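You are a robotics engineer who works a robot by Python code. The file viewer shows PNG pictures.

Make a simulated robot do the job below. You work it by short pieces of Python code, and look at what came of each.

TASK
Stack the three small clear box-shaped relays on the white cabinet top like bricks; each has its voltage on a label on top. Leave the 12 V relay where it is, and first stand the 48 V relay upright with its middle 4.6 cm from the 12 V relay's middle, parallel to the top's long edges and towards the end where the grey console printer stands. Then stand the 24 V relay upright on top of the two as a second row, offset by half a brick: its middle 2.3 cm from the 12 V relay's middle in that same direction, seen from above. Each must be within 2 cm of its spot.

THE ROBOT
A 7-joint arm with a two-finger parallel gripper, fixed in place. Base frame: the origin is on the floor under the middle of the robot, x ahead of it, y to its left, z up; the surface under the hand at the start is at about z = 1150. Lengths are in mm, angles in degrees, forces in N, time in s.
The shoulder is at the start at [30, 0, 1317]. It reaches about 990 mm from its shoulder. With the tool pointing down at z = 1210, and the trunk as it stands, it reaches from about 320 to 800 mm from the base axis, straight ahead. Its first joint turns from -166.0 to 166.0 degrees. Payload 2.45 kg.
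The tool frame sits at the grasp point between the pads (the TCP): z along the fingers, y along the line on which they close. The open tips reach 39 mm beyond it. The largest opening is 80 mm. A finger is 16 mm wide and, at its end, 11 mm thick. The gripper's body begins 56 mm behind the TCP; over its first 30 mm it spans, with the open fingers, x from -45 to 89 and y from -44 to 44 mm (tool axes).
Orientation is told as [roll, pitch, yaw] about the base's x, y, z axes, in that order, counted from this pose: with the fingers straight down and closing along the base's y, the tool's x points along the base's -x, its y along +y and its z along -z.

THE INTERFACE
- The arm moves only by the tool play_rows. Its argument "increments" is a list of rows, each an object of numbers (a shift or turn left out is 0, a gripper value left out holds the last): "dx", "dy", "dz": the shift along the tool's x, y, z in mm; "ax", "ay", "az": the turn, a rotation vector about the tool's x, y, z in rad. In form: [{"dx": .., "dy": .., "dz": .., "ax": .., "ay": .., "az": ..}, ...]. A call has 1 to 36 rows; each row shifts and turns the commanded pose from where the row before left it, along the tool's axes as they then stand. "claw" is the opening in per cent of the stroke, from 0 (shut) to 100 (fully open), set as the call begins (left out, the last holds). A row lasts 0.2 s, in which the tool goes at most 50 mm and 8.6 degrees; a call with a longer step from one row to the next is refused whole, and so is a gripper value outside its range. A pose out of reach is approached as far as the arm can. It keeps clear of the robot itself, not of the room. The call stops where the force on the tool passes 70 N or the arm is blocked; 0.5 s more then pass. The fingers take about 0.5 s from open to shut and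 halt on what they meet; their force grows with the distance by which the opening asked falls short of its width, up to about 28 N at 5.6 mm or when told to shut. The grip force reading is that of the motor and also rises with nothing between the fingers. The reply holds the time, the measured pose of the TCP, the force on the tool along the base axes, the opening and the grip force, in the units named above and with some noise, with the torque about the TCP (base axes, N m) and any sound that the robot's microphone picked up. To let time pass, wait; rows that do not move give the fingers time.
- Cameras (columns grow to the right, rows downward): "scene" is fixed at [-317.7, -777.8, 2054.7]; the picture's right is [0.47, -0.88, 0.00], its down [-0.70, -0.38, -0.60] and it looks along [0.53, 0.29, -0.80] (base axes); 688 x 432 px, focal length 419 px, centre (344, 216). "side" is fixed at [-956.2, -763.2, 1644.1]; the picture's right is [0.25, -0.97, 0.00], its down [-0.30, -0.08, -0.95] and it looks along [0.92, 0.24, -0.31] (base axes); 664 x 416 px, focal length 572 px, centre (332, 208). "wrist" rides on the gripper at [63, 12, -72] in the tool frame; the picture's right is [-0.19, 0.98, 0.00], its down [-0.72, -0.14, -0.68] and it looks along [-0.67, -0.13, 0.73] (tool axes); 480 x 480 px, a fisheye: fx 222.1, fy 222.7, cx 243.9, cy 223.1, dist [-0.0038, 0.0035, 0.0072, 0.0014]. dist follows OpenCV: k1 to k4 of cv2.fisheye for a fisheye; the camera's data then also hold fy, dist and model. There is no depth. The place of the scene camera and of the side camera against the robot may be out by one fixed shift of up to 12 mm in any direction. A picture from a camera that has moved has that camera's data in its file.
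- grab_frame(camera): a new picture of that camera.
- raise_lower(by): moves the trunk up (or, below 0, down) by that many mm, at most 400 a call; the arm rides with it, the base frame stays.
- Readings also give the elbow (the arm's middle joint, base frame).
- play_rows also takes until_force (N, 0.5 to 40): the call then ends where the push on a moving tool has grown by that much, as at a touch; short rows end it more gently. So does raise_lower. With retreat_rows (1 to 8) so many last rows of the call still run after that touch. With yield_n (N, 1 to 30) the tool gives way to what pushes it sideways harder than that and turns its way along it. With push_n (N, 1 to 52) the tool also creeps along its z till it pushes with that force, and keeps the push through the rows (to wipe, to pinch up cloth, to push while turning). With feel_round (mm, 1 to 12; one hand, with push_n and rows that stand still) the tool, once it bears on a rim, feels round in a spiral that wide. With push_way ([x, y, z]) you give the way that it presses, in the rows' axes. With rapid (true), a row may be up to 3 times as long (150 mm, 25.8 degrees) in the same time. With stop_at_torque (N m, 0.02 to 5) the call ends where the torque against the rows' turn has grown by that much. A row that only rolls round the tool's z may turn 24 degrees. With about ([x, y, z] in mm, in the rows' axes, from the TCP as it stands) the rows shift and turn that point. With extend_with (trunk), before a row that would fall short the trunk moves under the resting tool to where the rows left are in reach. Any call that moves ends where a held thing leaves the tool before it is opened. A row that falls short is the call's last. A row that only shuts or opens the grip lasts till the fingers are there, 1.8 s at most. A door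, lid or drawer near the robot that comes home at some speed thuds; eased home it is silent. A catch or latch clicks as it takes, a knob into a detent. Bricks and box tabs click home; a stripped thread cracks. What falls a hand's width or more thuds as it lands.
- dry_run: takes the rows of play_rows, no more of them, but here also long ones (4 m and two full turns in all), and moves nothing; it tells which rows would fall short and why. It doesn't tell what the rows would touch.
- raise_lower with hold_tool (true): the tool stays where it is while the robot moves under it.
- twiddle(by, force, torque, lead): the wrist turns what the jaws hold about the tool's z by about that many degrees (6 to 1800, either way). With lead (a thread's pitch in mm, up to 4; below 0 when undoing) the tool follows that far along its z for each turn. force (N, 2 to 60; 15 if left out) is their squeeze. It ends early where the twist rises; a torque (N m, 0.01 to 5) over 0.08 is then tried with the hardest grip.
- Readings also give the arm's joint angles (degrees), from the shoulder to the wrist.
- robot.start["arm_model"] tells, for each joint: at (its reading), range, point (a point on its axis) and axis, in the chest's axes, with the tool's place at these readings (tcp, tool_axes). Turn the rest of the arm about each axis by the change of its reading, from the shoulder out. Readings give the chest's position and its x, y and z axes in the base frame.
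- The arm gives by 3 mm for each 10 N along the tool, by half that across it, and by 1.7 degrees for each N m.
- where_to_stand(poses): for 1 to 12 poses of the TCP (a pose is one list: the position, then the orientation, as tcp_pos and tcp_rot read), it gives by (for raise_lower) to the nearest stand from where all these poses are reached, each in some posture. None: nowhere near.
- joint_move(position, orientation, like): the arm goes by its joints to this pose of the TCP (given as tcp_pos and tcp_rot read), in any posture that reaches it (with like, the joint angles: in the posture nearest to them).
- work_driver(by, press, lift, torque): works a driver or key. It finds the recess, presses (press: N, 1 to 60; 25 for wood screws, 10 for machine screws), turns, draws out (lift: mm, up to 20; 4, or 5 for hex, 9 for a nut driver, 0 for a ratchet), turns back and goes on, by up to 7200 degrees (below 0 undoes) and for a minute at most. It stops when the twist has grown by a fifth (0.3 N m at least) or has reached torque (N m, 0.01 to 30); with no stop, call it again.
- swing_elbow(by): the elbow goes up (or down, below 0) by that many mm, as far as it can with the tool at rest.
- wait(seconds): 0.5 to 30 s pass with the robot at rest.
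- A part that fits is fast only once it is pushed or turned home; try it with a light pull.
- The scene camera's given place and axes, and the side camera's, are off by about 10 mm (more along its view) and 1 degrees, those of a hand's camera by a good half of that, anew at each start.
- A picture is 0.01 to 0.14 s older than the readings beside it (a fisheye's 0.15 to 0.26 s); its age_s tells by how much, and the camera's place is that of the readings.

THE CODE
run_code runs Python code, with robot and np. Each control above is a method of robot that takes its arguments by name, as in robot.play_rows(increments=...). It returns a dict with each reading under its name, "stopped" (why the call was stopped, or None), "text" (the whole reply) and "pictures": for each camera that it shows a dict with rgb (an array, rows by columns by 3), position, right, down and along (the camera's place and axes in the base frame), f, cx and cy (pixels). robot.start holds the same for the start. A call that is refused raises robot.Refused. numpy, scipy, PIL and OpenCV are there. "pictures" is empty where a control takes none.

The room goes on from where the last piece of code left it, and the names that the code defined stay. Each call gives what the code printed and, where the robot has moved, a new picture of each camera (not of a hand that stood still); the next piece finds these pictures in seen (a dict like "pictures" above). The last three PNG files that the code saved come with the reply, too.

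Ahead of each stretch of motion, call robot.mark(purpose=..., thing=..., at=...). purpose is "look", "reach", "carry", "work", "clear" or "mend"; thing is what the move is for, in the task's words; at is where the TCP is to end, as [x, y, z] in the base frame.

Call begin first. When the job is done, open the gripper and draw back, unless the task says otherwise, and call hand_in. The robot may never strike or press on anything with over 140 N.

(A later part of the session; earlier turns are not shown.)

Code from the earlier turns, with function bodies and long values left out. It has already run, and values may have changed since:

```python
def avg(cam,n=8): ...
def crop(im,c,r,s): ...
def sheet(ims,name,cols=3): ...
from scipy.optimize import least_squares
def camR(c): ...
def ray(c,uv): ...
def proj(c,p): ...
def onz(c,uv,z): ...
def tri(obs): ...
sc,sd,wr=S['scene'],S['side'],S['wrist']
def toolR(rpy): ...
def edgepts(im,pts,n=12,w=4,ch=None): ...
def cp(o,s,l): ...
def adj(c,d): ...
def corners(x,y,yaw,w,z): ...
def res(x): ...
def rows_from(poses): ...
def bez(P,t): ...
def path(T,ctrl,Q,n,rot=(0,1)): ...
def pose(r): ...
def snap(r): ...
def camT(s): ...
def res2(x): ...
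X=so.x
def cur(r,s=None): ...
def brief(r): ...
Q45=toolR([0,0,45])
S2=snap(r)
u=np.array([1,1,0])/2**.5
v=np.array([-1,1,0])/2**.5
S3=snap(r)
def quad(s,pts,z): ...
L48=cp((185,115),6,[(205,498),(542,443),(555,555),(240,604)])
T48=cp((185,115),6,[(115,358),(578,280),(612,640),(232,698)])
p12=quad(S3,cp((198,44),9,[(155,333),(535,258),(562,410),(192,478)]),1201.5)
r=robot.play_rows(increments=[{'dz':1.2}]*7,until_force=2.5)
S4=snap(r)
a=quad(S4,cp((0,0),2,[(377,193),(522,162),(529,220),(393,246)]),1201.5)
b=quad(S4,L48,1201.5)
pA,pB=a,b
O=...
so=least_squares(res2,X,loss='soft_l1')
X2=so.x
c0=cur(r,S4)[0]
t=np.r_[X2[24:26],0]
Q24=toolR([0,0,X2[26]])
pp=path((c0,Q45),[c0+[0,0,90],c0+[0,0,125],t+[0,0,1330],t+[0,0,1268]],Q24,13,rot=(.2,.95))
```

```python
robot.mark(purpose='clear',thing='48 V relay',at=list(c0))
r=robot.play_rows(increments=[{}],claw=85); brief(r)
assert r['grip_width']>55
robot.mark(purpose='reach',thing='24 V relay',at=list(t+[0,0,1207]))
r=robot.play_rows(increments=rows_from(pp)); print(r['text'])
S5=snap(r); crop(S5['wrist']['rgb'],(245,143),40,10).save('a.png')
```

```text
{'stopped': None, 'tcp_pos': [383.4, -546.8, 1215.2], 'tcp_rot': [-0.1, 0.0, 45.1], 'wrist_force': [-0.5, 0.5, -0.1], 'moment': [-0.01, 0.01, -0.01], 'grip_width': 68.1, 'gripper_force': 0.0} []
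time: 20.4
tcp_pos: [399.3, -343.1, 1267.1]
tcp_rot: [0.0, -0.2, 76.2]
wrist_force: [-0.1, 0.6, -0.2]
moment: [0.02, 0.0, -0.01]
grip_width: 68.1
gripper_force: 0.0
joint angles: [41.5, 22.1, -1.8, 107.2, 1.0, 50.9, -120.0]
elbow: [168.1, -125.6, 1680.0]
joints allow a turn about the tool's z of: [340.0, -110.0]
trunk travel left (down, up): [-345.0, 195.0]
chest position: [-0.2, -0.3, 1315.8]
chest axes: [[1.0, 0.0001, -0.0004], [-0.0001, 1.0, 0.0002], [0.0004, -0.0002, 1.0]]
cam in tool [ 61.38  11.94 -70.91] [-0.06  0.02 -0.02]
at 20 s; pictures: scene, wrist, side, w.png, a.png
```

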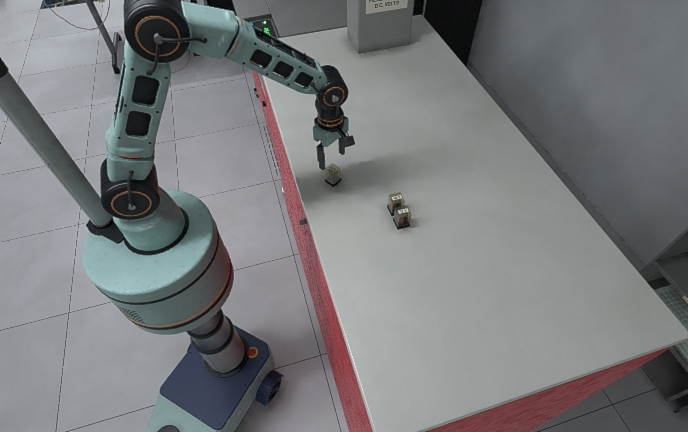

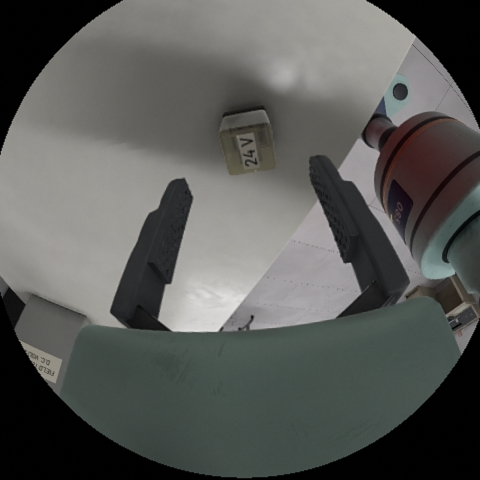

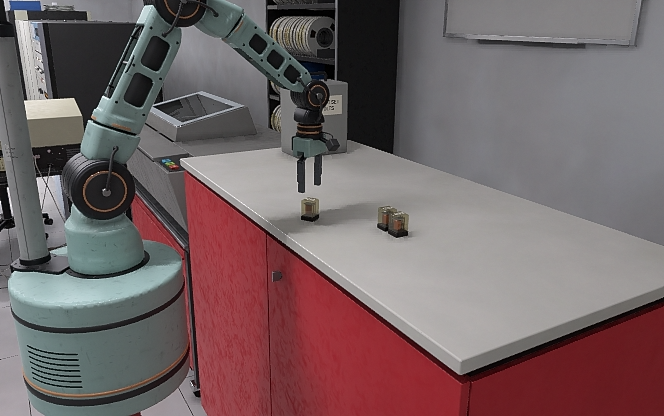

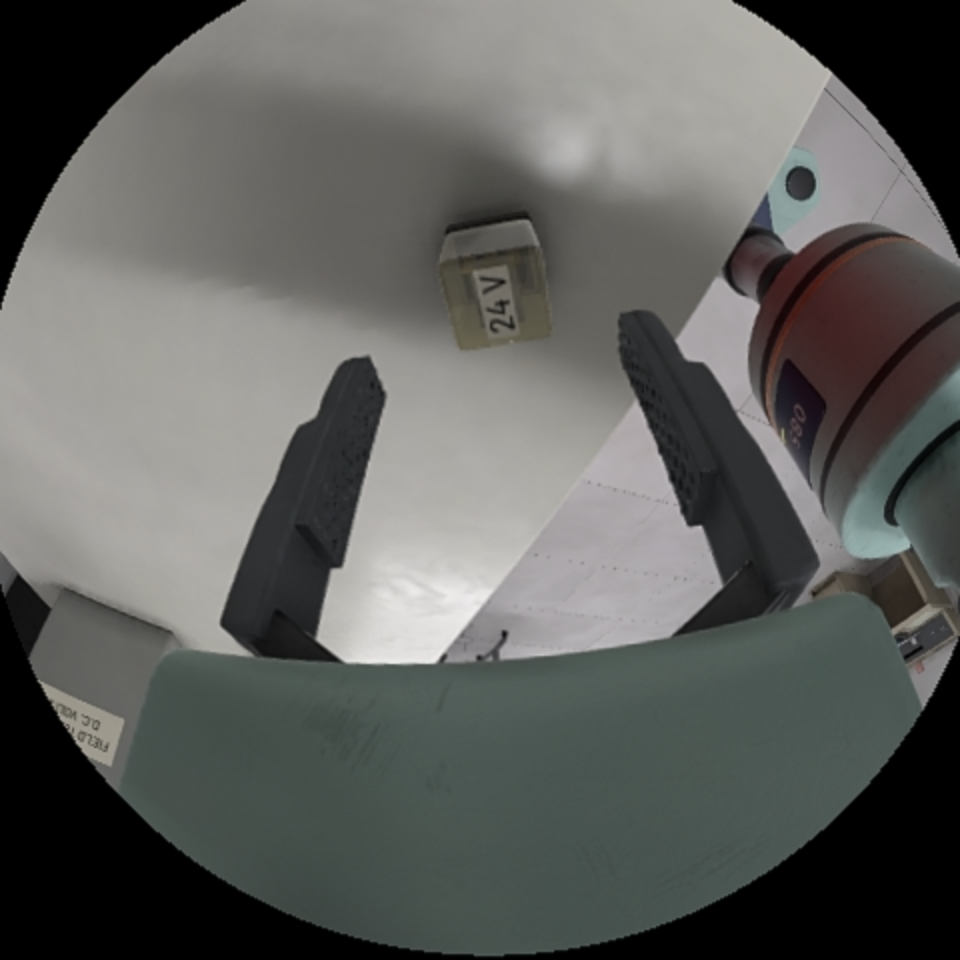

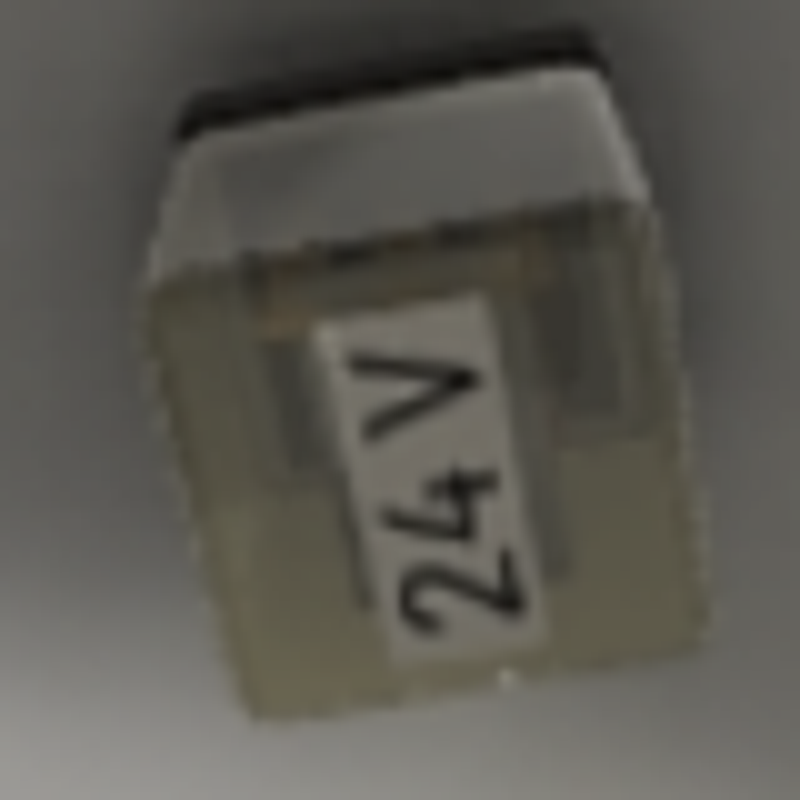

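```python
a=quad(S5,cp((205,103),10,[(315,322),(486,293),(550,645),(393,668)]),1201.5)
b=quad(S5,cp((205,103),10,[(130,283),(662,190),(720,652),(245,730)]),1201.5)
g=(a+b)/2; c0=cur(r,S5)[0]; print(g,c0)
assert np.linalg.norm((g-c0)[:2])<6
g[2]=1208
robot.mark(purpose='reach',thing='24 V relay',at=list(g))
r=robot.play_rows(increments=rows_from(path((c0,Q24),[g+[0,0,35],g],Q24,6))); brief(r); ra=r
r=robot.play_rows(increments=[{},{},{}],claw=34); print(r['text'])
S6=snap(r); crop(S6['wrist']['rgb'],(245,180),60,7).save('a.png'); crop(S6['side']['rgb'],(310,200),40,8).save('c.png')
```

```text
[ 398.43 -343.06 1201.5 ] [10.79 25.76 10.78 25.65] [75.68 76.1  75.08 76.13] tcp [ 399.87 -341.9  1266.39]
[ 397.8  -344.09 1201.5 ] [33.21 33.25 33.16 33.5 ] [75.89 75.48 76.32 75.59] tcp [ 399.87 -341.9  1266.39]
[ 398.11 -343.57 1201.5 ] [ 399.59 -342.5  1266.74]
{'stopped': None, 'tcp_pos': [396.3, -344.2, 1207.4], 'tcp_rot': [0.0, -0.2, 76.2], 'wrist_force': [0.5, 0.0, 0.1], 'moment': [0.03, 0.03, -0.03], 'grip_width': 68.1, 'gripper_force': 0.0} []
time: 23.9
tcp_pos: [396.2, -344.0, 1207.9]
tcp_rot: [0.1, -0.2, 76.2]
wrist_force: [-1.7, 0.5, 2.7]
mean force: [-0.19, -0.01, 0.75]
moment: [0.02, 0.15, 0.01]
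grip_width: 36.5
gripper_force: 22.7
joint angles: [42.1, 27.1, -1.5, 110.0, 1.1, 43.2, -120.4]
elbow: [191.1, -145.4, 1657.4]
joints allow a turn about the tool's z of: [340.0, -100.0]
trunk travel left (down, up): [-345.0, 195.0]
chest position: [-0.6, -0.1, 1315.8]
chest axes: [[1.0, 0.0001, -0.0001], [-0.0001, 1.0, 0.0], [0.0001, 0.0, 1.0]]
cam in tool [ 63.87  13.   -72.6 ] [-0.15  0.06 -0.  ]
at 24 s; pictures: scene, wrist, side, w.png, a.png, c.png
```

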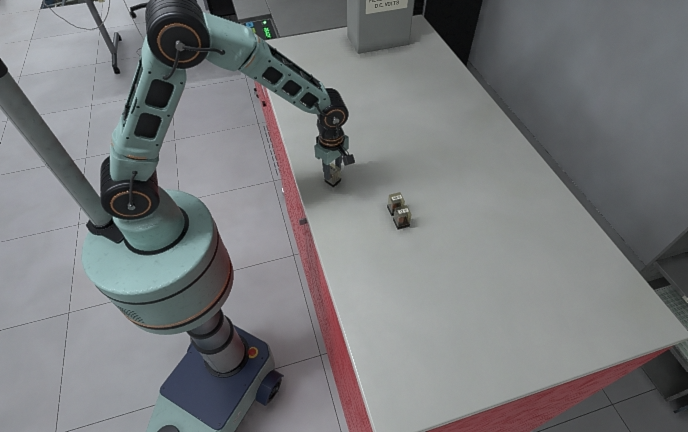

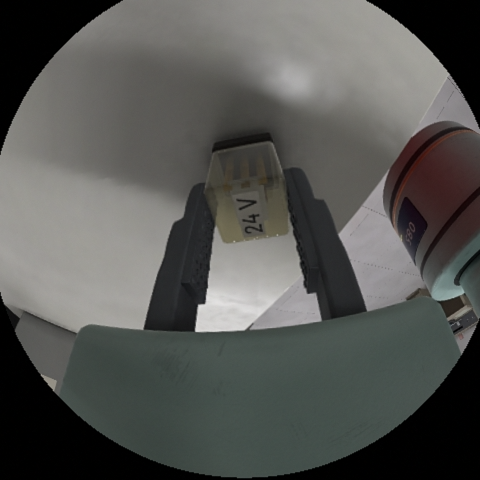

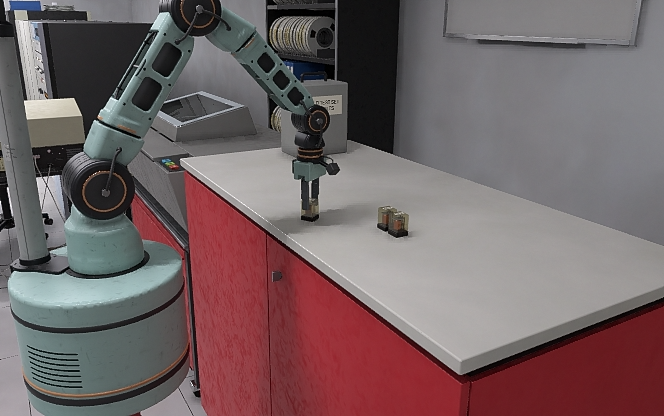

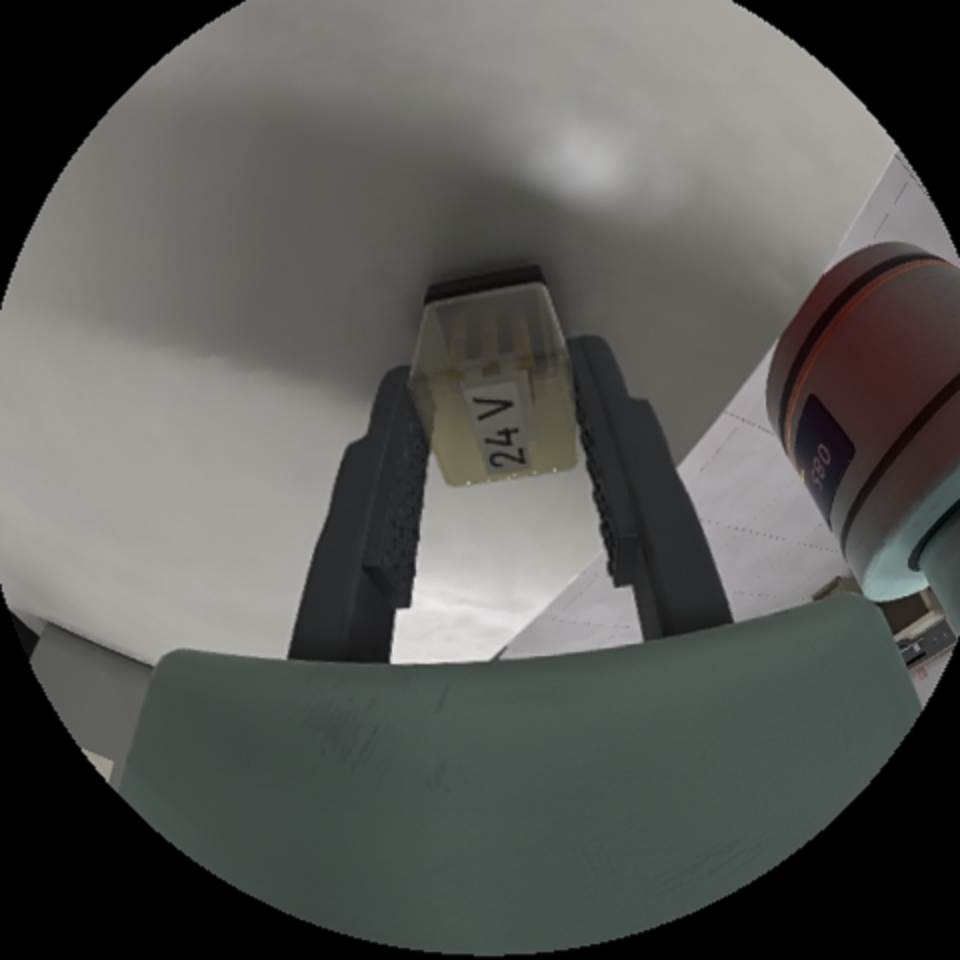

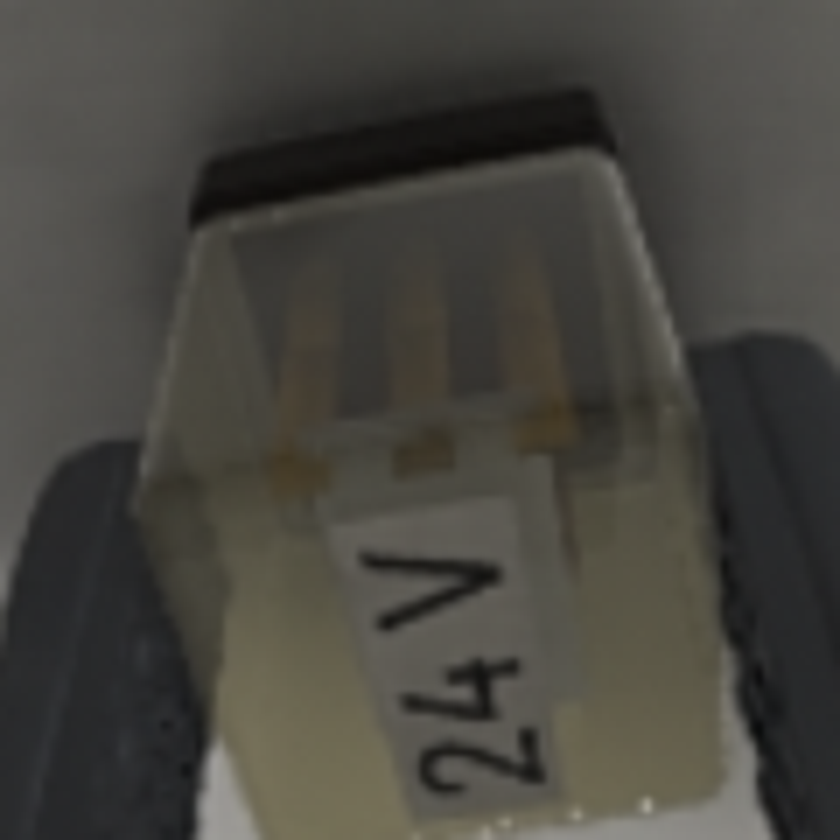

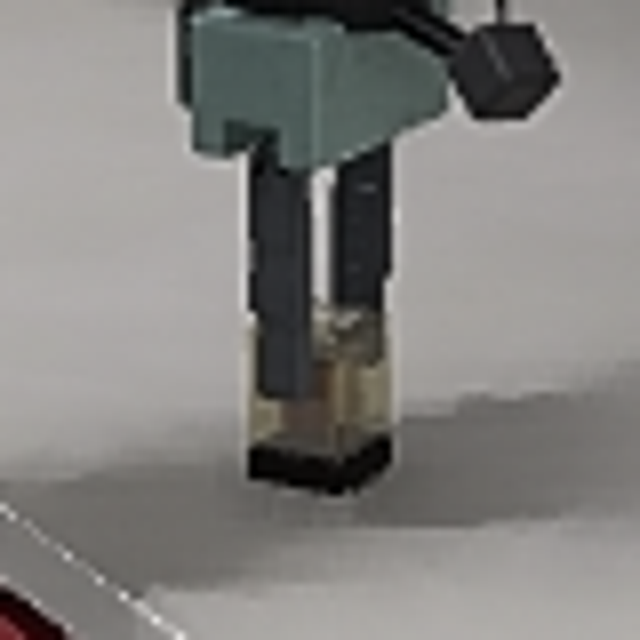

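```python
L24=cp((185,120),7,[(330,523),(516,497),(565,800),(412,822)]); T24=cp((185,120),7,[(125,490),(708,398),(728,802),(275,872)])
a=quad(S6,L24,1201.5); b=quad(S6,T24,1201.5); Tc=camT(S6); print(Tc[1].T@(a-Tc[0]),Tc[1].T@(b-Tc[0]))
c0=(2*cur(r,S6)[0]+pose(ra)[0])/3; G24=c0.copy()
t=np.array([366.2,-563.8,0])
pp=path((c0,Q24),[c0+[0,0,100],[385,-440,1320],t+[0,0,1340],t+[0,0,1276]],Q45,14,rot=(.15,.85))
for p,_ in pp: print(p,round(np.linalg.norm(p[:2]-pB[:2])))
robot.mark(purpose='carry',thing='24 V relay',at=list(t+[0,0,1260]))
r=robot.play_rows(increments=rows_from(pp)); brief(r)
S7=snap(r); crop(S7['side']['rgb'],(392,200),50,8).save('c.png'); crop(S7['wrist']['rgb'],(245,165),85,6).save('a.png')
```

```text
[ 396.01 -341.58 1201.5 ] [11.17 25.84 10.9  26.18] [74.68 75.3  76.44 75.9 ] tcp [ 395.04 -345.   1208.79]
[ 395.52 -342.45 1201.5 ] [34.41 33.23 33.15 34.3 ] [75.61 74.69 77.45 76.85] tcp [ 395.04 -345.   1208.79]
[-3.54 -0.15  7.3 ] [-2.58  0.11  7.3 ]
[ 395.85 -344.4  1208.03] 202
[ 395.84 -344.47 1212.4 ] 202
[ 395.72 -345.48 1224.59] 201
[ 395.22 -349.77 1242.86] 197
[ 393.9  -360.72 1264.13] 186
[ 391.49 -380.21 1283.9 ] 166
[ 388.13 -406.47 1299.13] 140
[ 384.19 -436.38 1309.41] 110
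[ 379.98 -467.45 1315.24] 79
[ 375.77 -497.7  1316.82] 49
[ 371.87 -525.2  1313.82] 24
[ 368.65 -547.35 1305.36] 15
[ 366.75 -560.14 1292.02] 22
[ 366.23 -563.57 1280.36] 24
[ 366.2 -563.8 1276. ] 24
{'stopped': None, 'tcp_pos': [367.3, -563.4, 1274.9], 'tcp_rot': [0.0, 0.0, 45.0], 'wrist_force': [0.0, -0.8, -0.9], 'moment': [-0.01, 0.02, 0.0], 'grip_width': 36.5, 'gripper_force': 22.5} []
cam in tool [ 61.8   12.87 -71.2 ] [ 0.03 -0.03 -0.02]
at 27 s; pictures: scene, wrist, side, w.png, c.png, a.png
```

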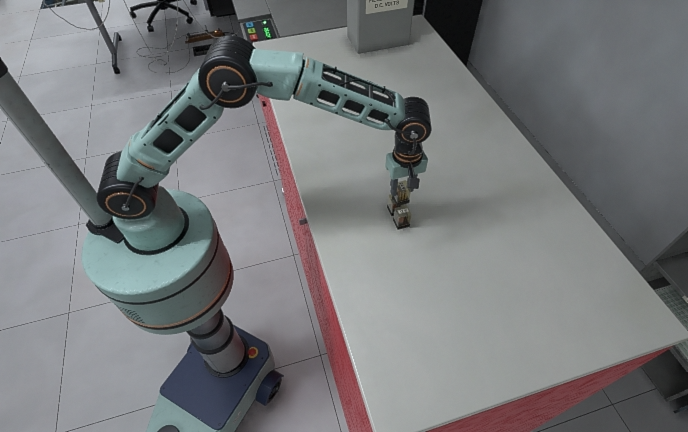

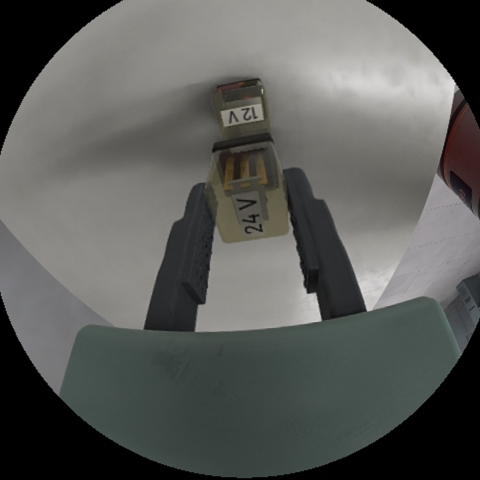

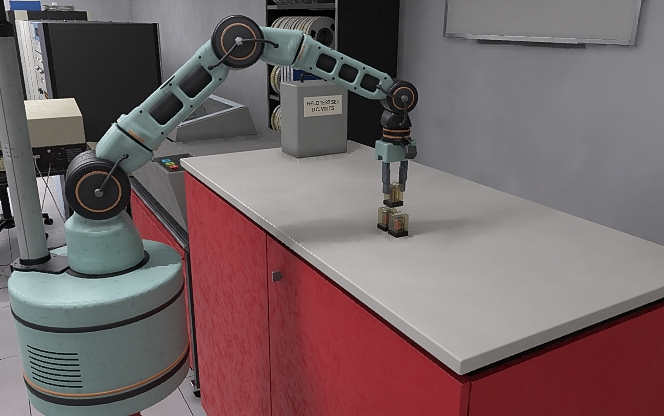

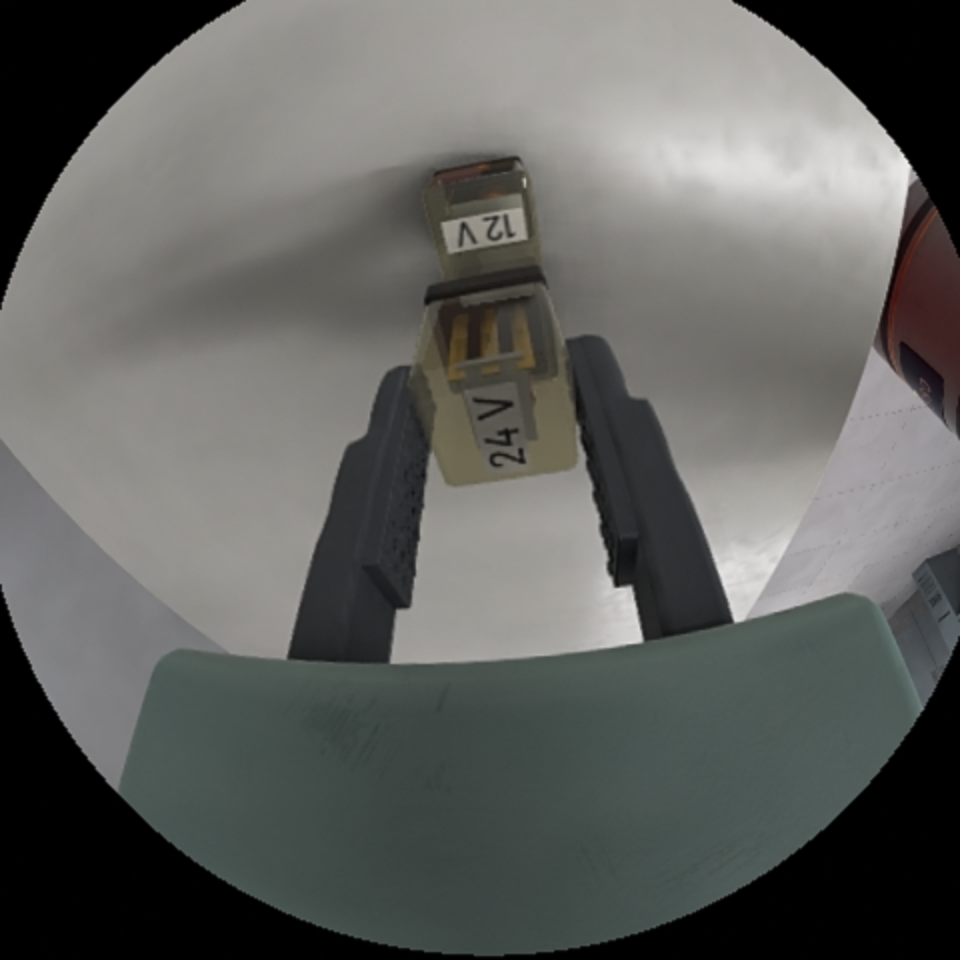

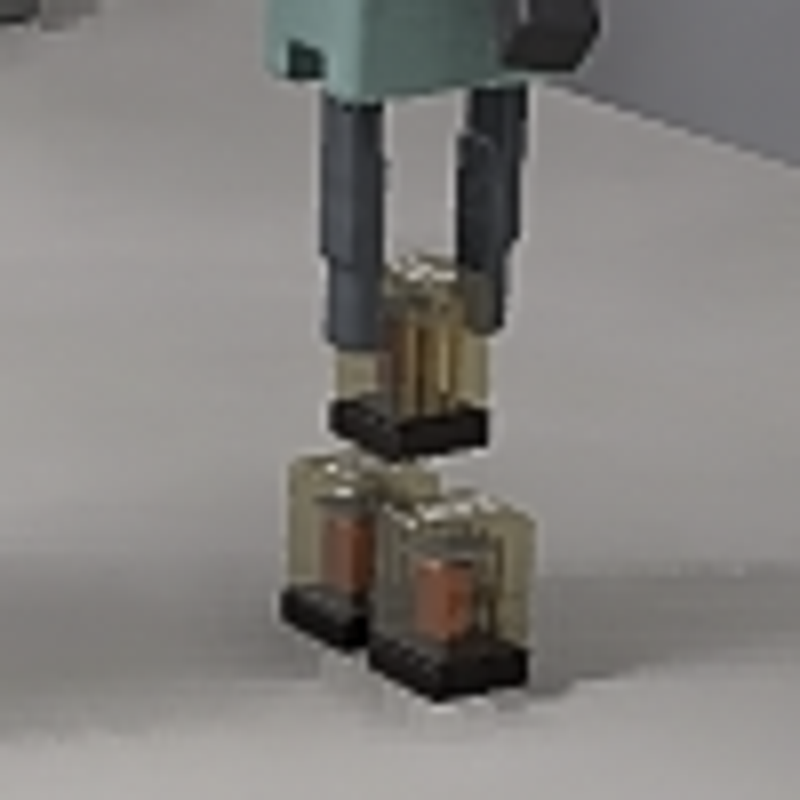

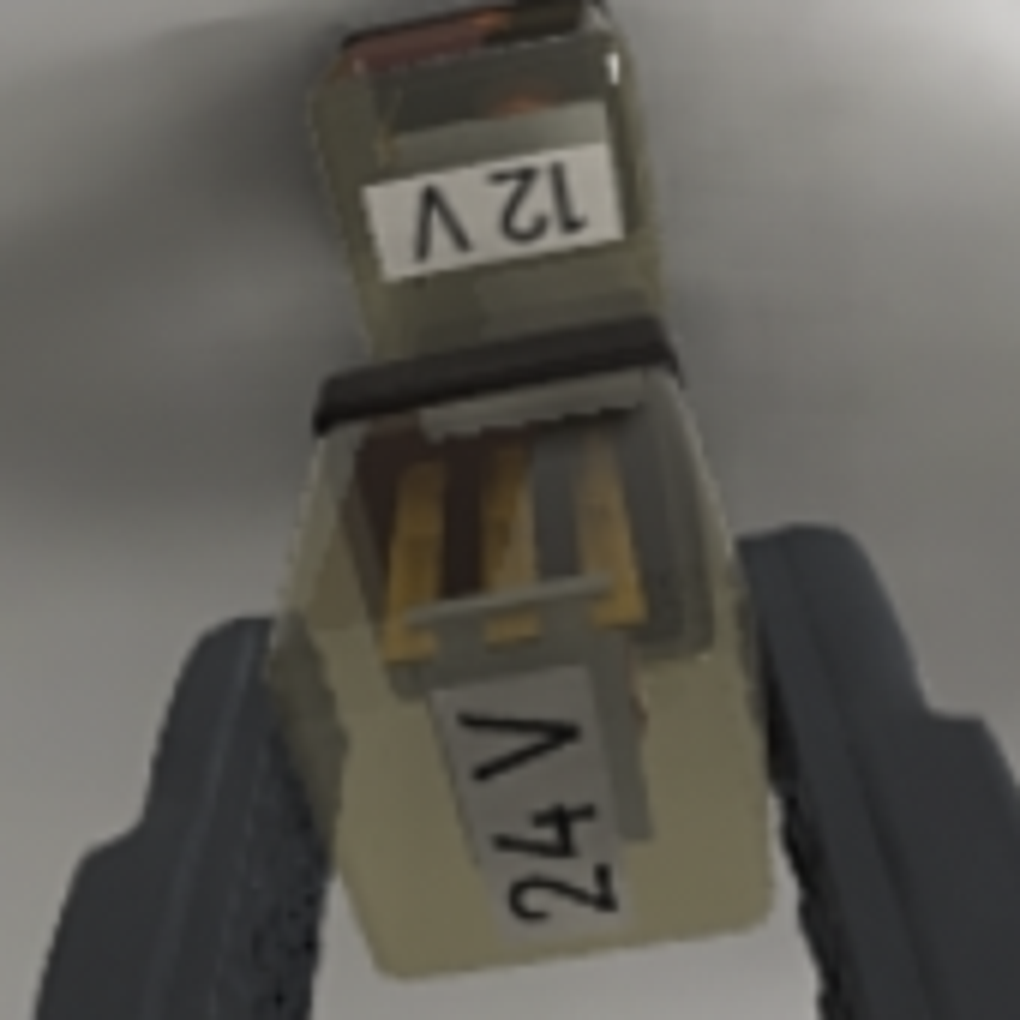

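```python
Tc=camT(S7)
a=quad(S7,cp((160,80),6,[(361,187),(607,142),(625,238),(385,281)]),1201.5+Tc[0][2]-1275.2)
for pts in (L24,T24):
    b=quad(S7,pts,Tc[0][2]-6.5); print((b-a)@u,(b-a)@v)
cw=adj(S7['wrist'],X[12:18]); q=np.array([onz(cw,p,Tc[0][2]-58.6) for p in cp((160,80),6,[(324,377),(657,315)])]); print(np.linalg.norm(q[0]-q[1]),(q.mean(0)-a)@u+17.4,(q.mean(0)-a)@v)
cs=adj(sd,X[6:12])
for n,p,z in [('12',(368,665),1149.5),('48',(280,620),1149.5),('24',(330,432),1216.6)]: print(n,onz(cs,cp((342,150),8,[p])[0],z))
```

```text
[ 349.39 -578.79 1200.84] [26.29 11.06 26.42 11.14] [44.74 45.8  44.92 45.1 ] tcp [ 367.58 -562.35 1274.54]
[ 369.64 -560.38 1268.04] [11.06 25.52 10.78 25.87] [43.69 44.11 45.54 44.73] tcp [ 367.58 -562.35 1274.54]
27.33795109367954 -1.2978511070086574
[ 368.79 -560.88 1268.04] [34.08 32.8  32.81 33.92] [44.6  43.49 46.55 45.7 ] tcp [ 367.58 -562.35 1274.54]
26.386212370099745 -1.0568026438888924
33.96001572464034 27.058491370499205 -2.360336724663311
12 [ 351.53 -556.29 1149.5 ]
48 [ 383.4  -523.14 1149.5 ]
24 [ 371.36 -538.63 1216.6 ]
at 27 s; pictures: none, as the robot has not moved
```

```python
c0=cur(r,S7)[0]; g=c0-3.4*u+1.3*v; g[2]=1264
robot.mark(purpose='carry',thing='24 V relay',at=[g[0],g[1],1260])
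r=robot.play_rows(increments=rows_from(path((c0,Q45),[g+[0,0,5],g],Q45,3))); brief(r)
r=robot.play_rows(increments=[{'dz':1.0}]*9,until_force=2.5); print(r['text'])
S8=snap(r); crop(S8['side']['rgb'],(392,200),50,8).save('c.png'); crop(S8['wrist']['rgb'],(245,165),85,6).save('a.png')
```

```text
{'stopped': None, 'tcp_pos': [364.6, -564.9, 1265.4], 'tcp_rot': [0.1, 0.0, 45.0], 'wrist_force': [0.3, 0.0, -1.8], 'moment': [0.01, -0.02, 0.0], 'grip_width': 36.5, 'gripper_force': 23.0} []
time: 29.7
tcp_pos: [365.6, -565.2, 1261.9]
tcp_rot: [0.1, 0.0, 45.0]
wrist_force: [0.0, 0.4, -1.3]
moment: [0.03, 0.02, -0.04]
grip_width: 36.5
gripper_force: 22.8
joint angles: [53.2, 42.5, -10.6, 73.3, 7.9, 64.9, -109.3]
elbow: [205.5, -244.2, 1586.9]
joints allow a turn about the tool's z of: [310.0, -90.0]
trunk travel left (down, up): [-346.0, 194.0]
chest position: [0.2, -1.1, 1317.1]
chest axes: [[1.0, 0.0001, -0.0003], [-0.0001, 1.0, 0.0002], [0.0003, -0.0002, 1.0]]
stopped in row 5: the force on the tool changed by as much as was asked; the commanded pose now lies on the row's line, as far along as the tool got
cam in tool [ 62.44  13.49 -71.38] [0.03 0.04 0.07]
at 30 s; pictures: scene, wrist, side, w.png, c.png, a.png
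```

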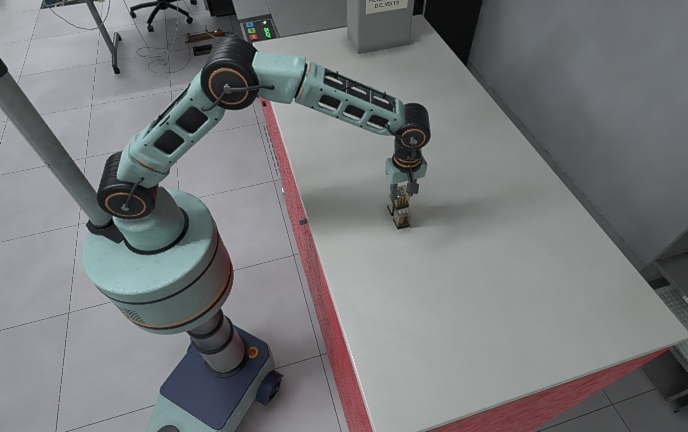

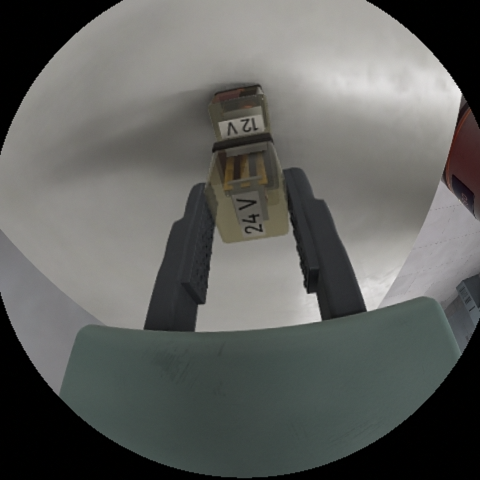

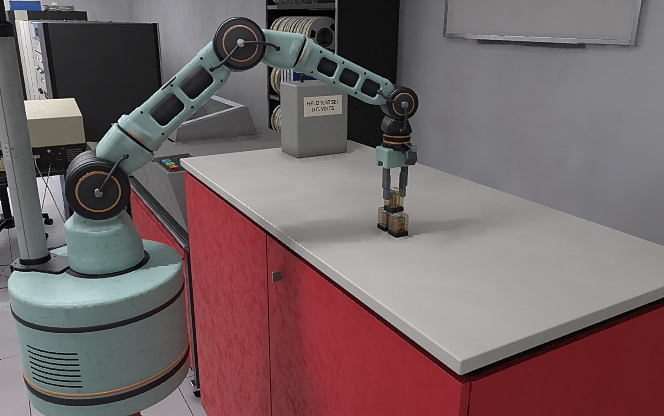

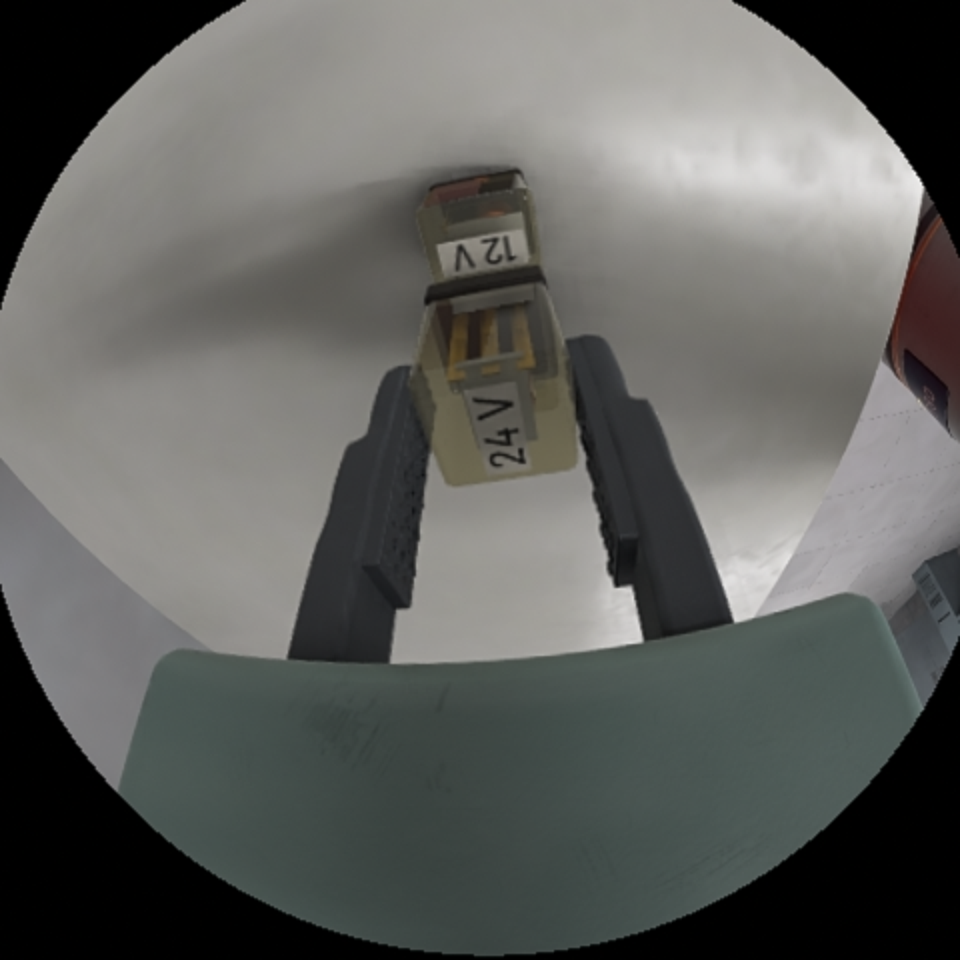

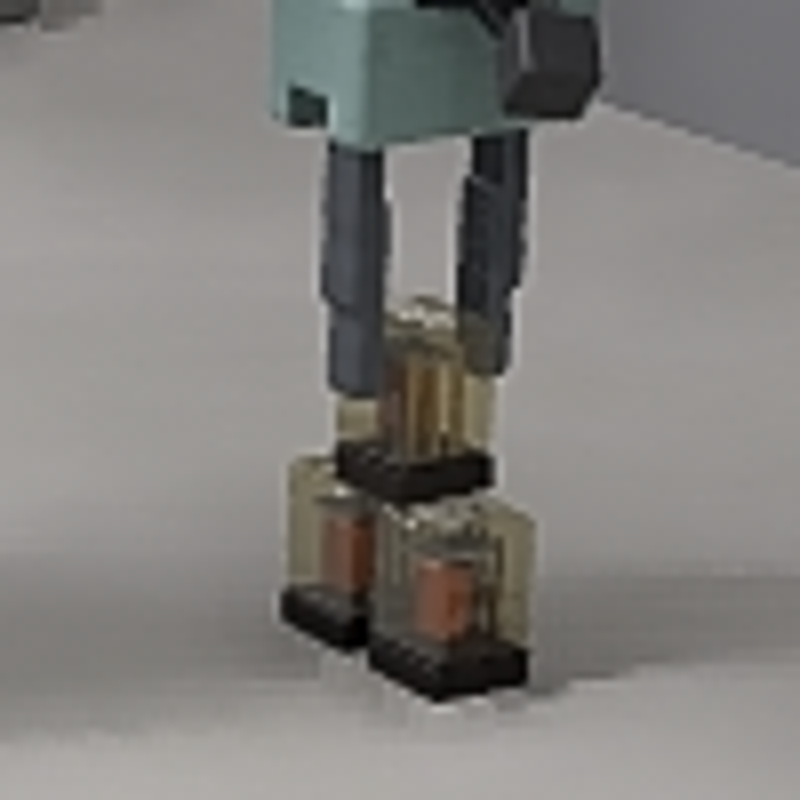

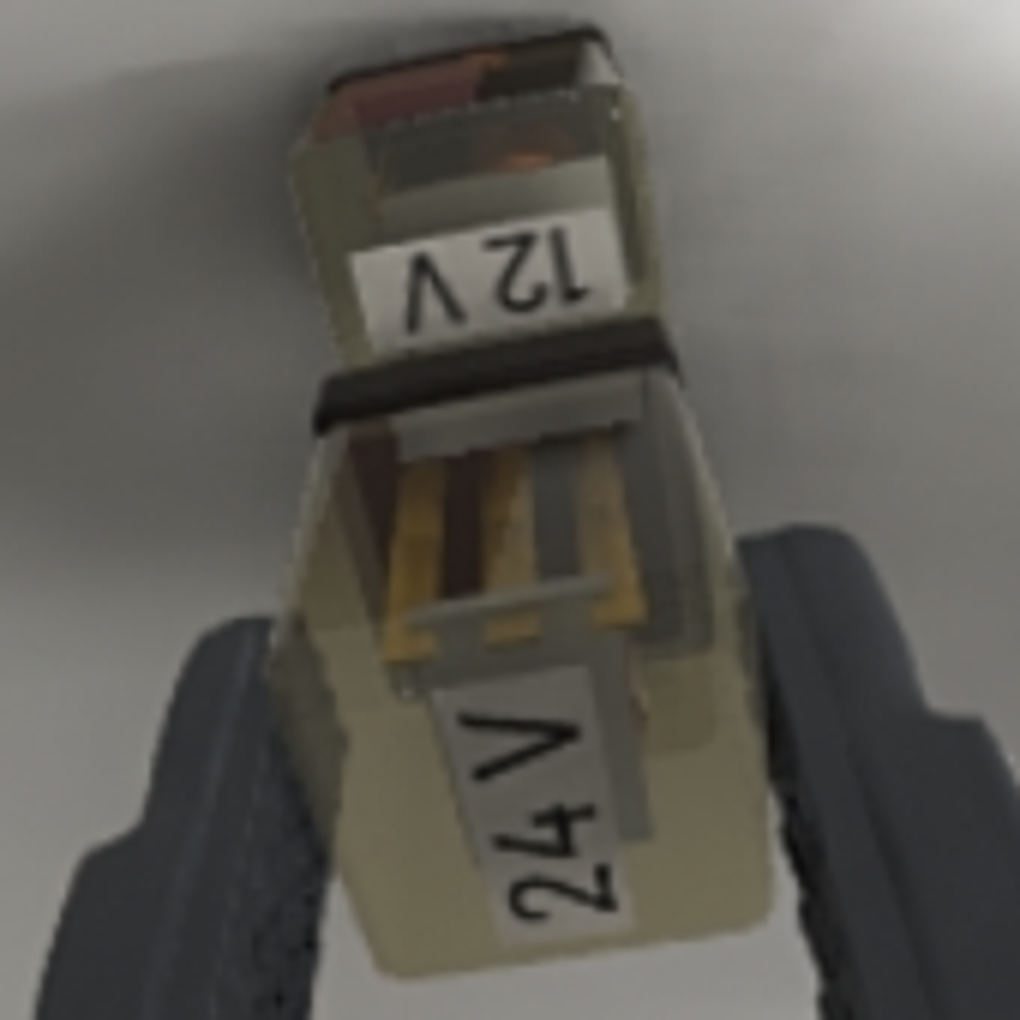

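```python
r=robot.wait(seconds=0.5); print(r['text'])
```

```text
time: 30.2
tcp_pos: [365.7, -565.3, 1262.0]
tcp_rot: [0.1, 0.0, 45.0]
wrist_force: [-0.1, -0.5, -0.8]
mean force: [0.1, 0.07, -1.28]
moment: [0.01, -0.02, 0.03]
grip_width: 36.5
gripper_force: 22.9
joint angles: [53.2, 42.5, -10.6, 73.3, 7.9, 65.0, -109.3]
elbow: [205.5, -244.2, 1586.9]
trunk travel left (down, up): [-346.0, 194.0]
chest position: [0.2, -1.2, 1317.1]
chest axes: [[1.0, 0.0001, -0.0003], [-0.0001, 1.0, 0.0002], [0.0003, -0.0002, 1.0]]
at 30 s; pictures: scene, wrist, side
```

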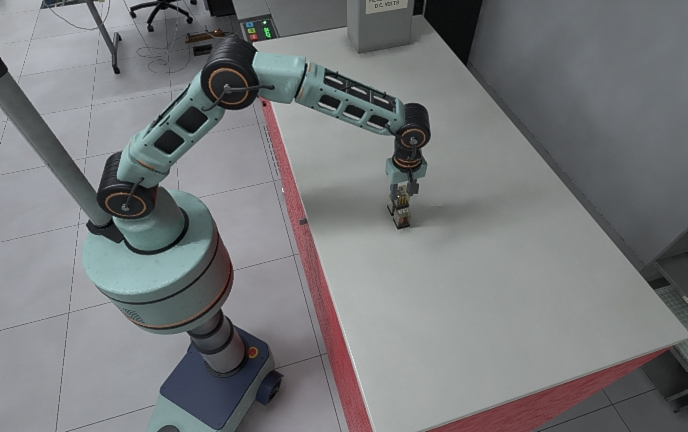

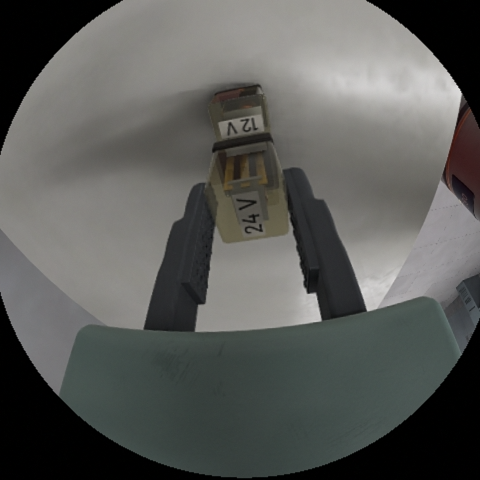

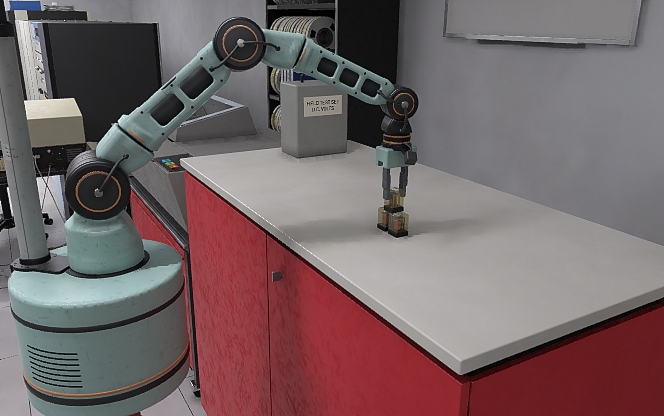

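```python
robot.mark(purpose='carry',thing='24 V relay',at=[365.6,-565.2,1261])
r=robot.play_rows(increments=[{'dz':0.6},{'dz':0.4},{},{}]); print(r['text'])
```

```text
time: 31.1
tcp_pos: [365.5, -564.7, 1261.7]
tcp_rot: [0.1, 0.0, 45.0]
wrist_force: [-0.8, -0.4, 0.0]
mean force: [0.13, -0.22, 0.4]
moment: [0.04, 0.01, 0.02]
grip_width: 36.5
gripper_force: 23.0
joint angles: [53.1, 42.5, -10.6, 73.4, 7.9, 64.9, -109.3]
elbow: [207.0, -246.9, 1588.9]
joints allow a turn about the tool's z of: [310.0, -90.0]
trunk travel left (down, up): [-346.0, 194.0]
chest position: [0.2, -1.1, 1317.1]
chest axes: [[1.0, 0.0001, -0.0003], [-0.0001, 1.0, 0.0002], [0.0003, -0.0002, 1.0]]
at 31 s; pictures: scene, wrist, side
```

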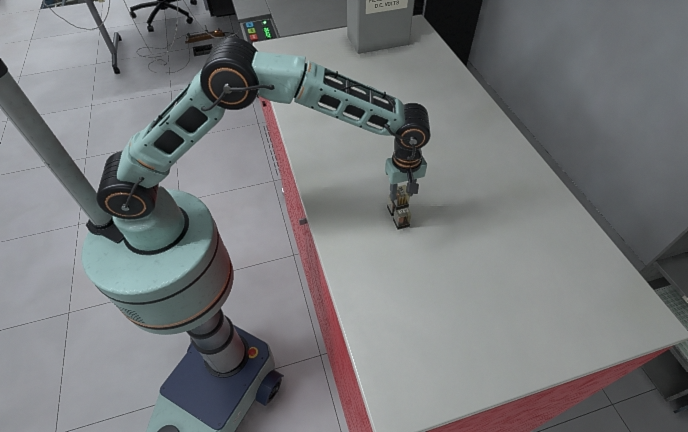

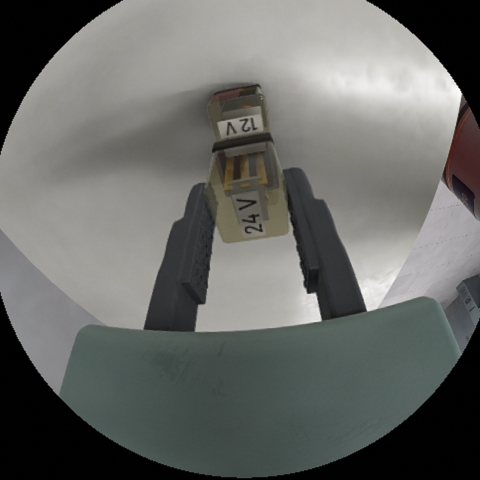

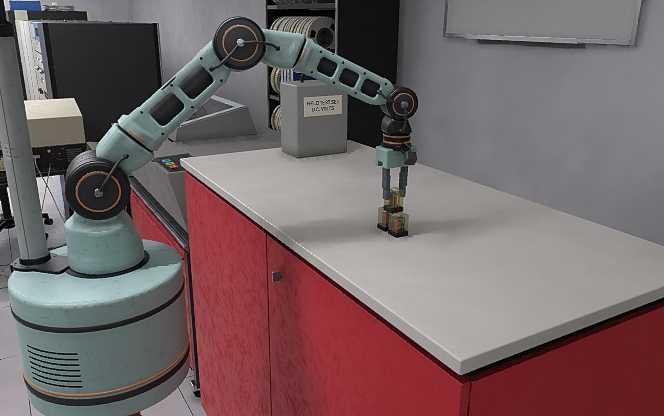

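```python
c0=pose(r)[0]; g=c0+60*u+[0,0,135]
pp=path((c0,Q45),[c0+[0,0,100],g],Q45,8)
robot.mark(purpose='clear',thing='24 V relay',at=list(g))
r=robot.play_rows(increments=[{}],claw=100); brief(r)
assert r['grip_width']>70
r=robot.play_rows(increments=rows_from(pp)); print(r['text'])
S9=snap(r); sheet([crop(S9['side']['rgb'],(393,212),35,10),crop(S9['scene']['rgb'],(400,208),35,10)],'c.png',2); crop(S9['wrist']['rgb'],(238,62),55,9).save('a.png')
```

```text
{'stopped': None, 'tcp_pos': [364.6, -564.9, 1261.5], 'tcp_rot': [0.1, 0.0, 45.0], 'wrist_force': [-0.4, -0.8, 0.2], 'moment': [0.01, 0.01, 0.01], 'grip_width': 79.8, 'gripper_force': 0.1} []
time: 34.3
tcp_pos: [408.3, -522.9, 1396.3]
tcp_rot: [0.1, 0.0, 45.0]
wrist_force: [-0.5, 0.8, 0.2]
moment: [-0.02, -0.01, -0.01]
grip_width: 79.8
gripper_force: 0.0
joint angles: [48.5, 36.2, -10.1, 63.7, 6.0, 80.8, -102.6]
elbow: [205.2, -207.8, 1622.9]
joints allow a turn about the tool's z of: [300.0, -80.0]
trunk travel left (down, up): [-346.0, 194.0]
chest position: [0.1, -1.0, 1317.1]
chest axes: [[1.0, 0.0001, -0.0003], [-0.0001, 1.0, 0.0001], [0.0003, -0.0001, 1.0]]
cam in tool [ 62.3   12.78 -70.78] [-0.01  0.05 -0.02]
at 34 s; pictures: scene, wrist, side, w.png, c.png, a.png
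```

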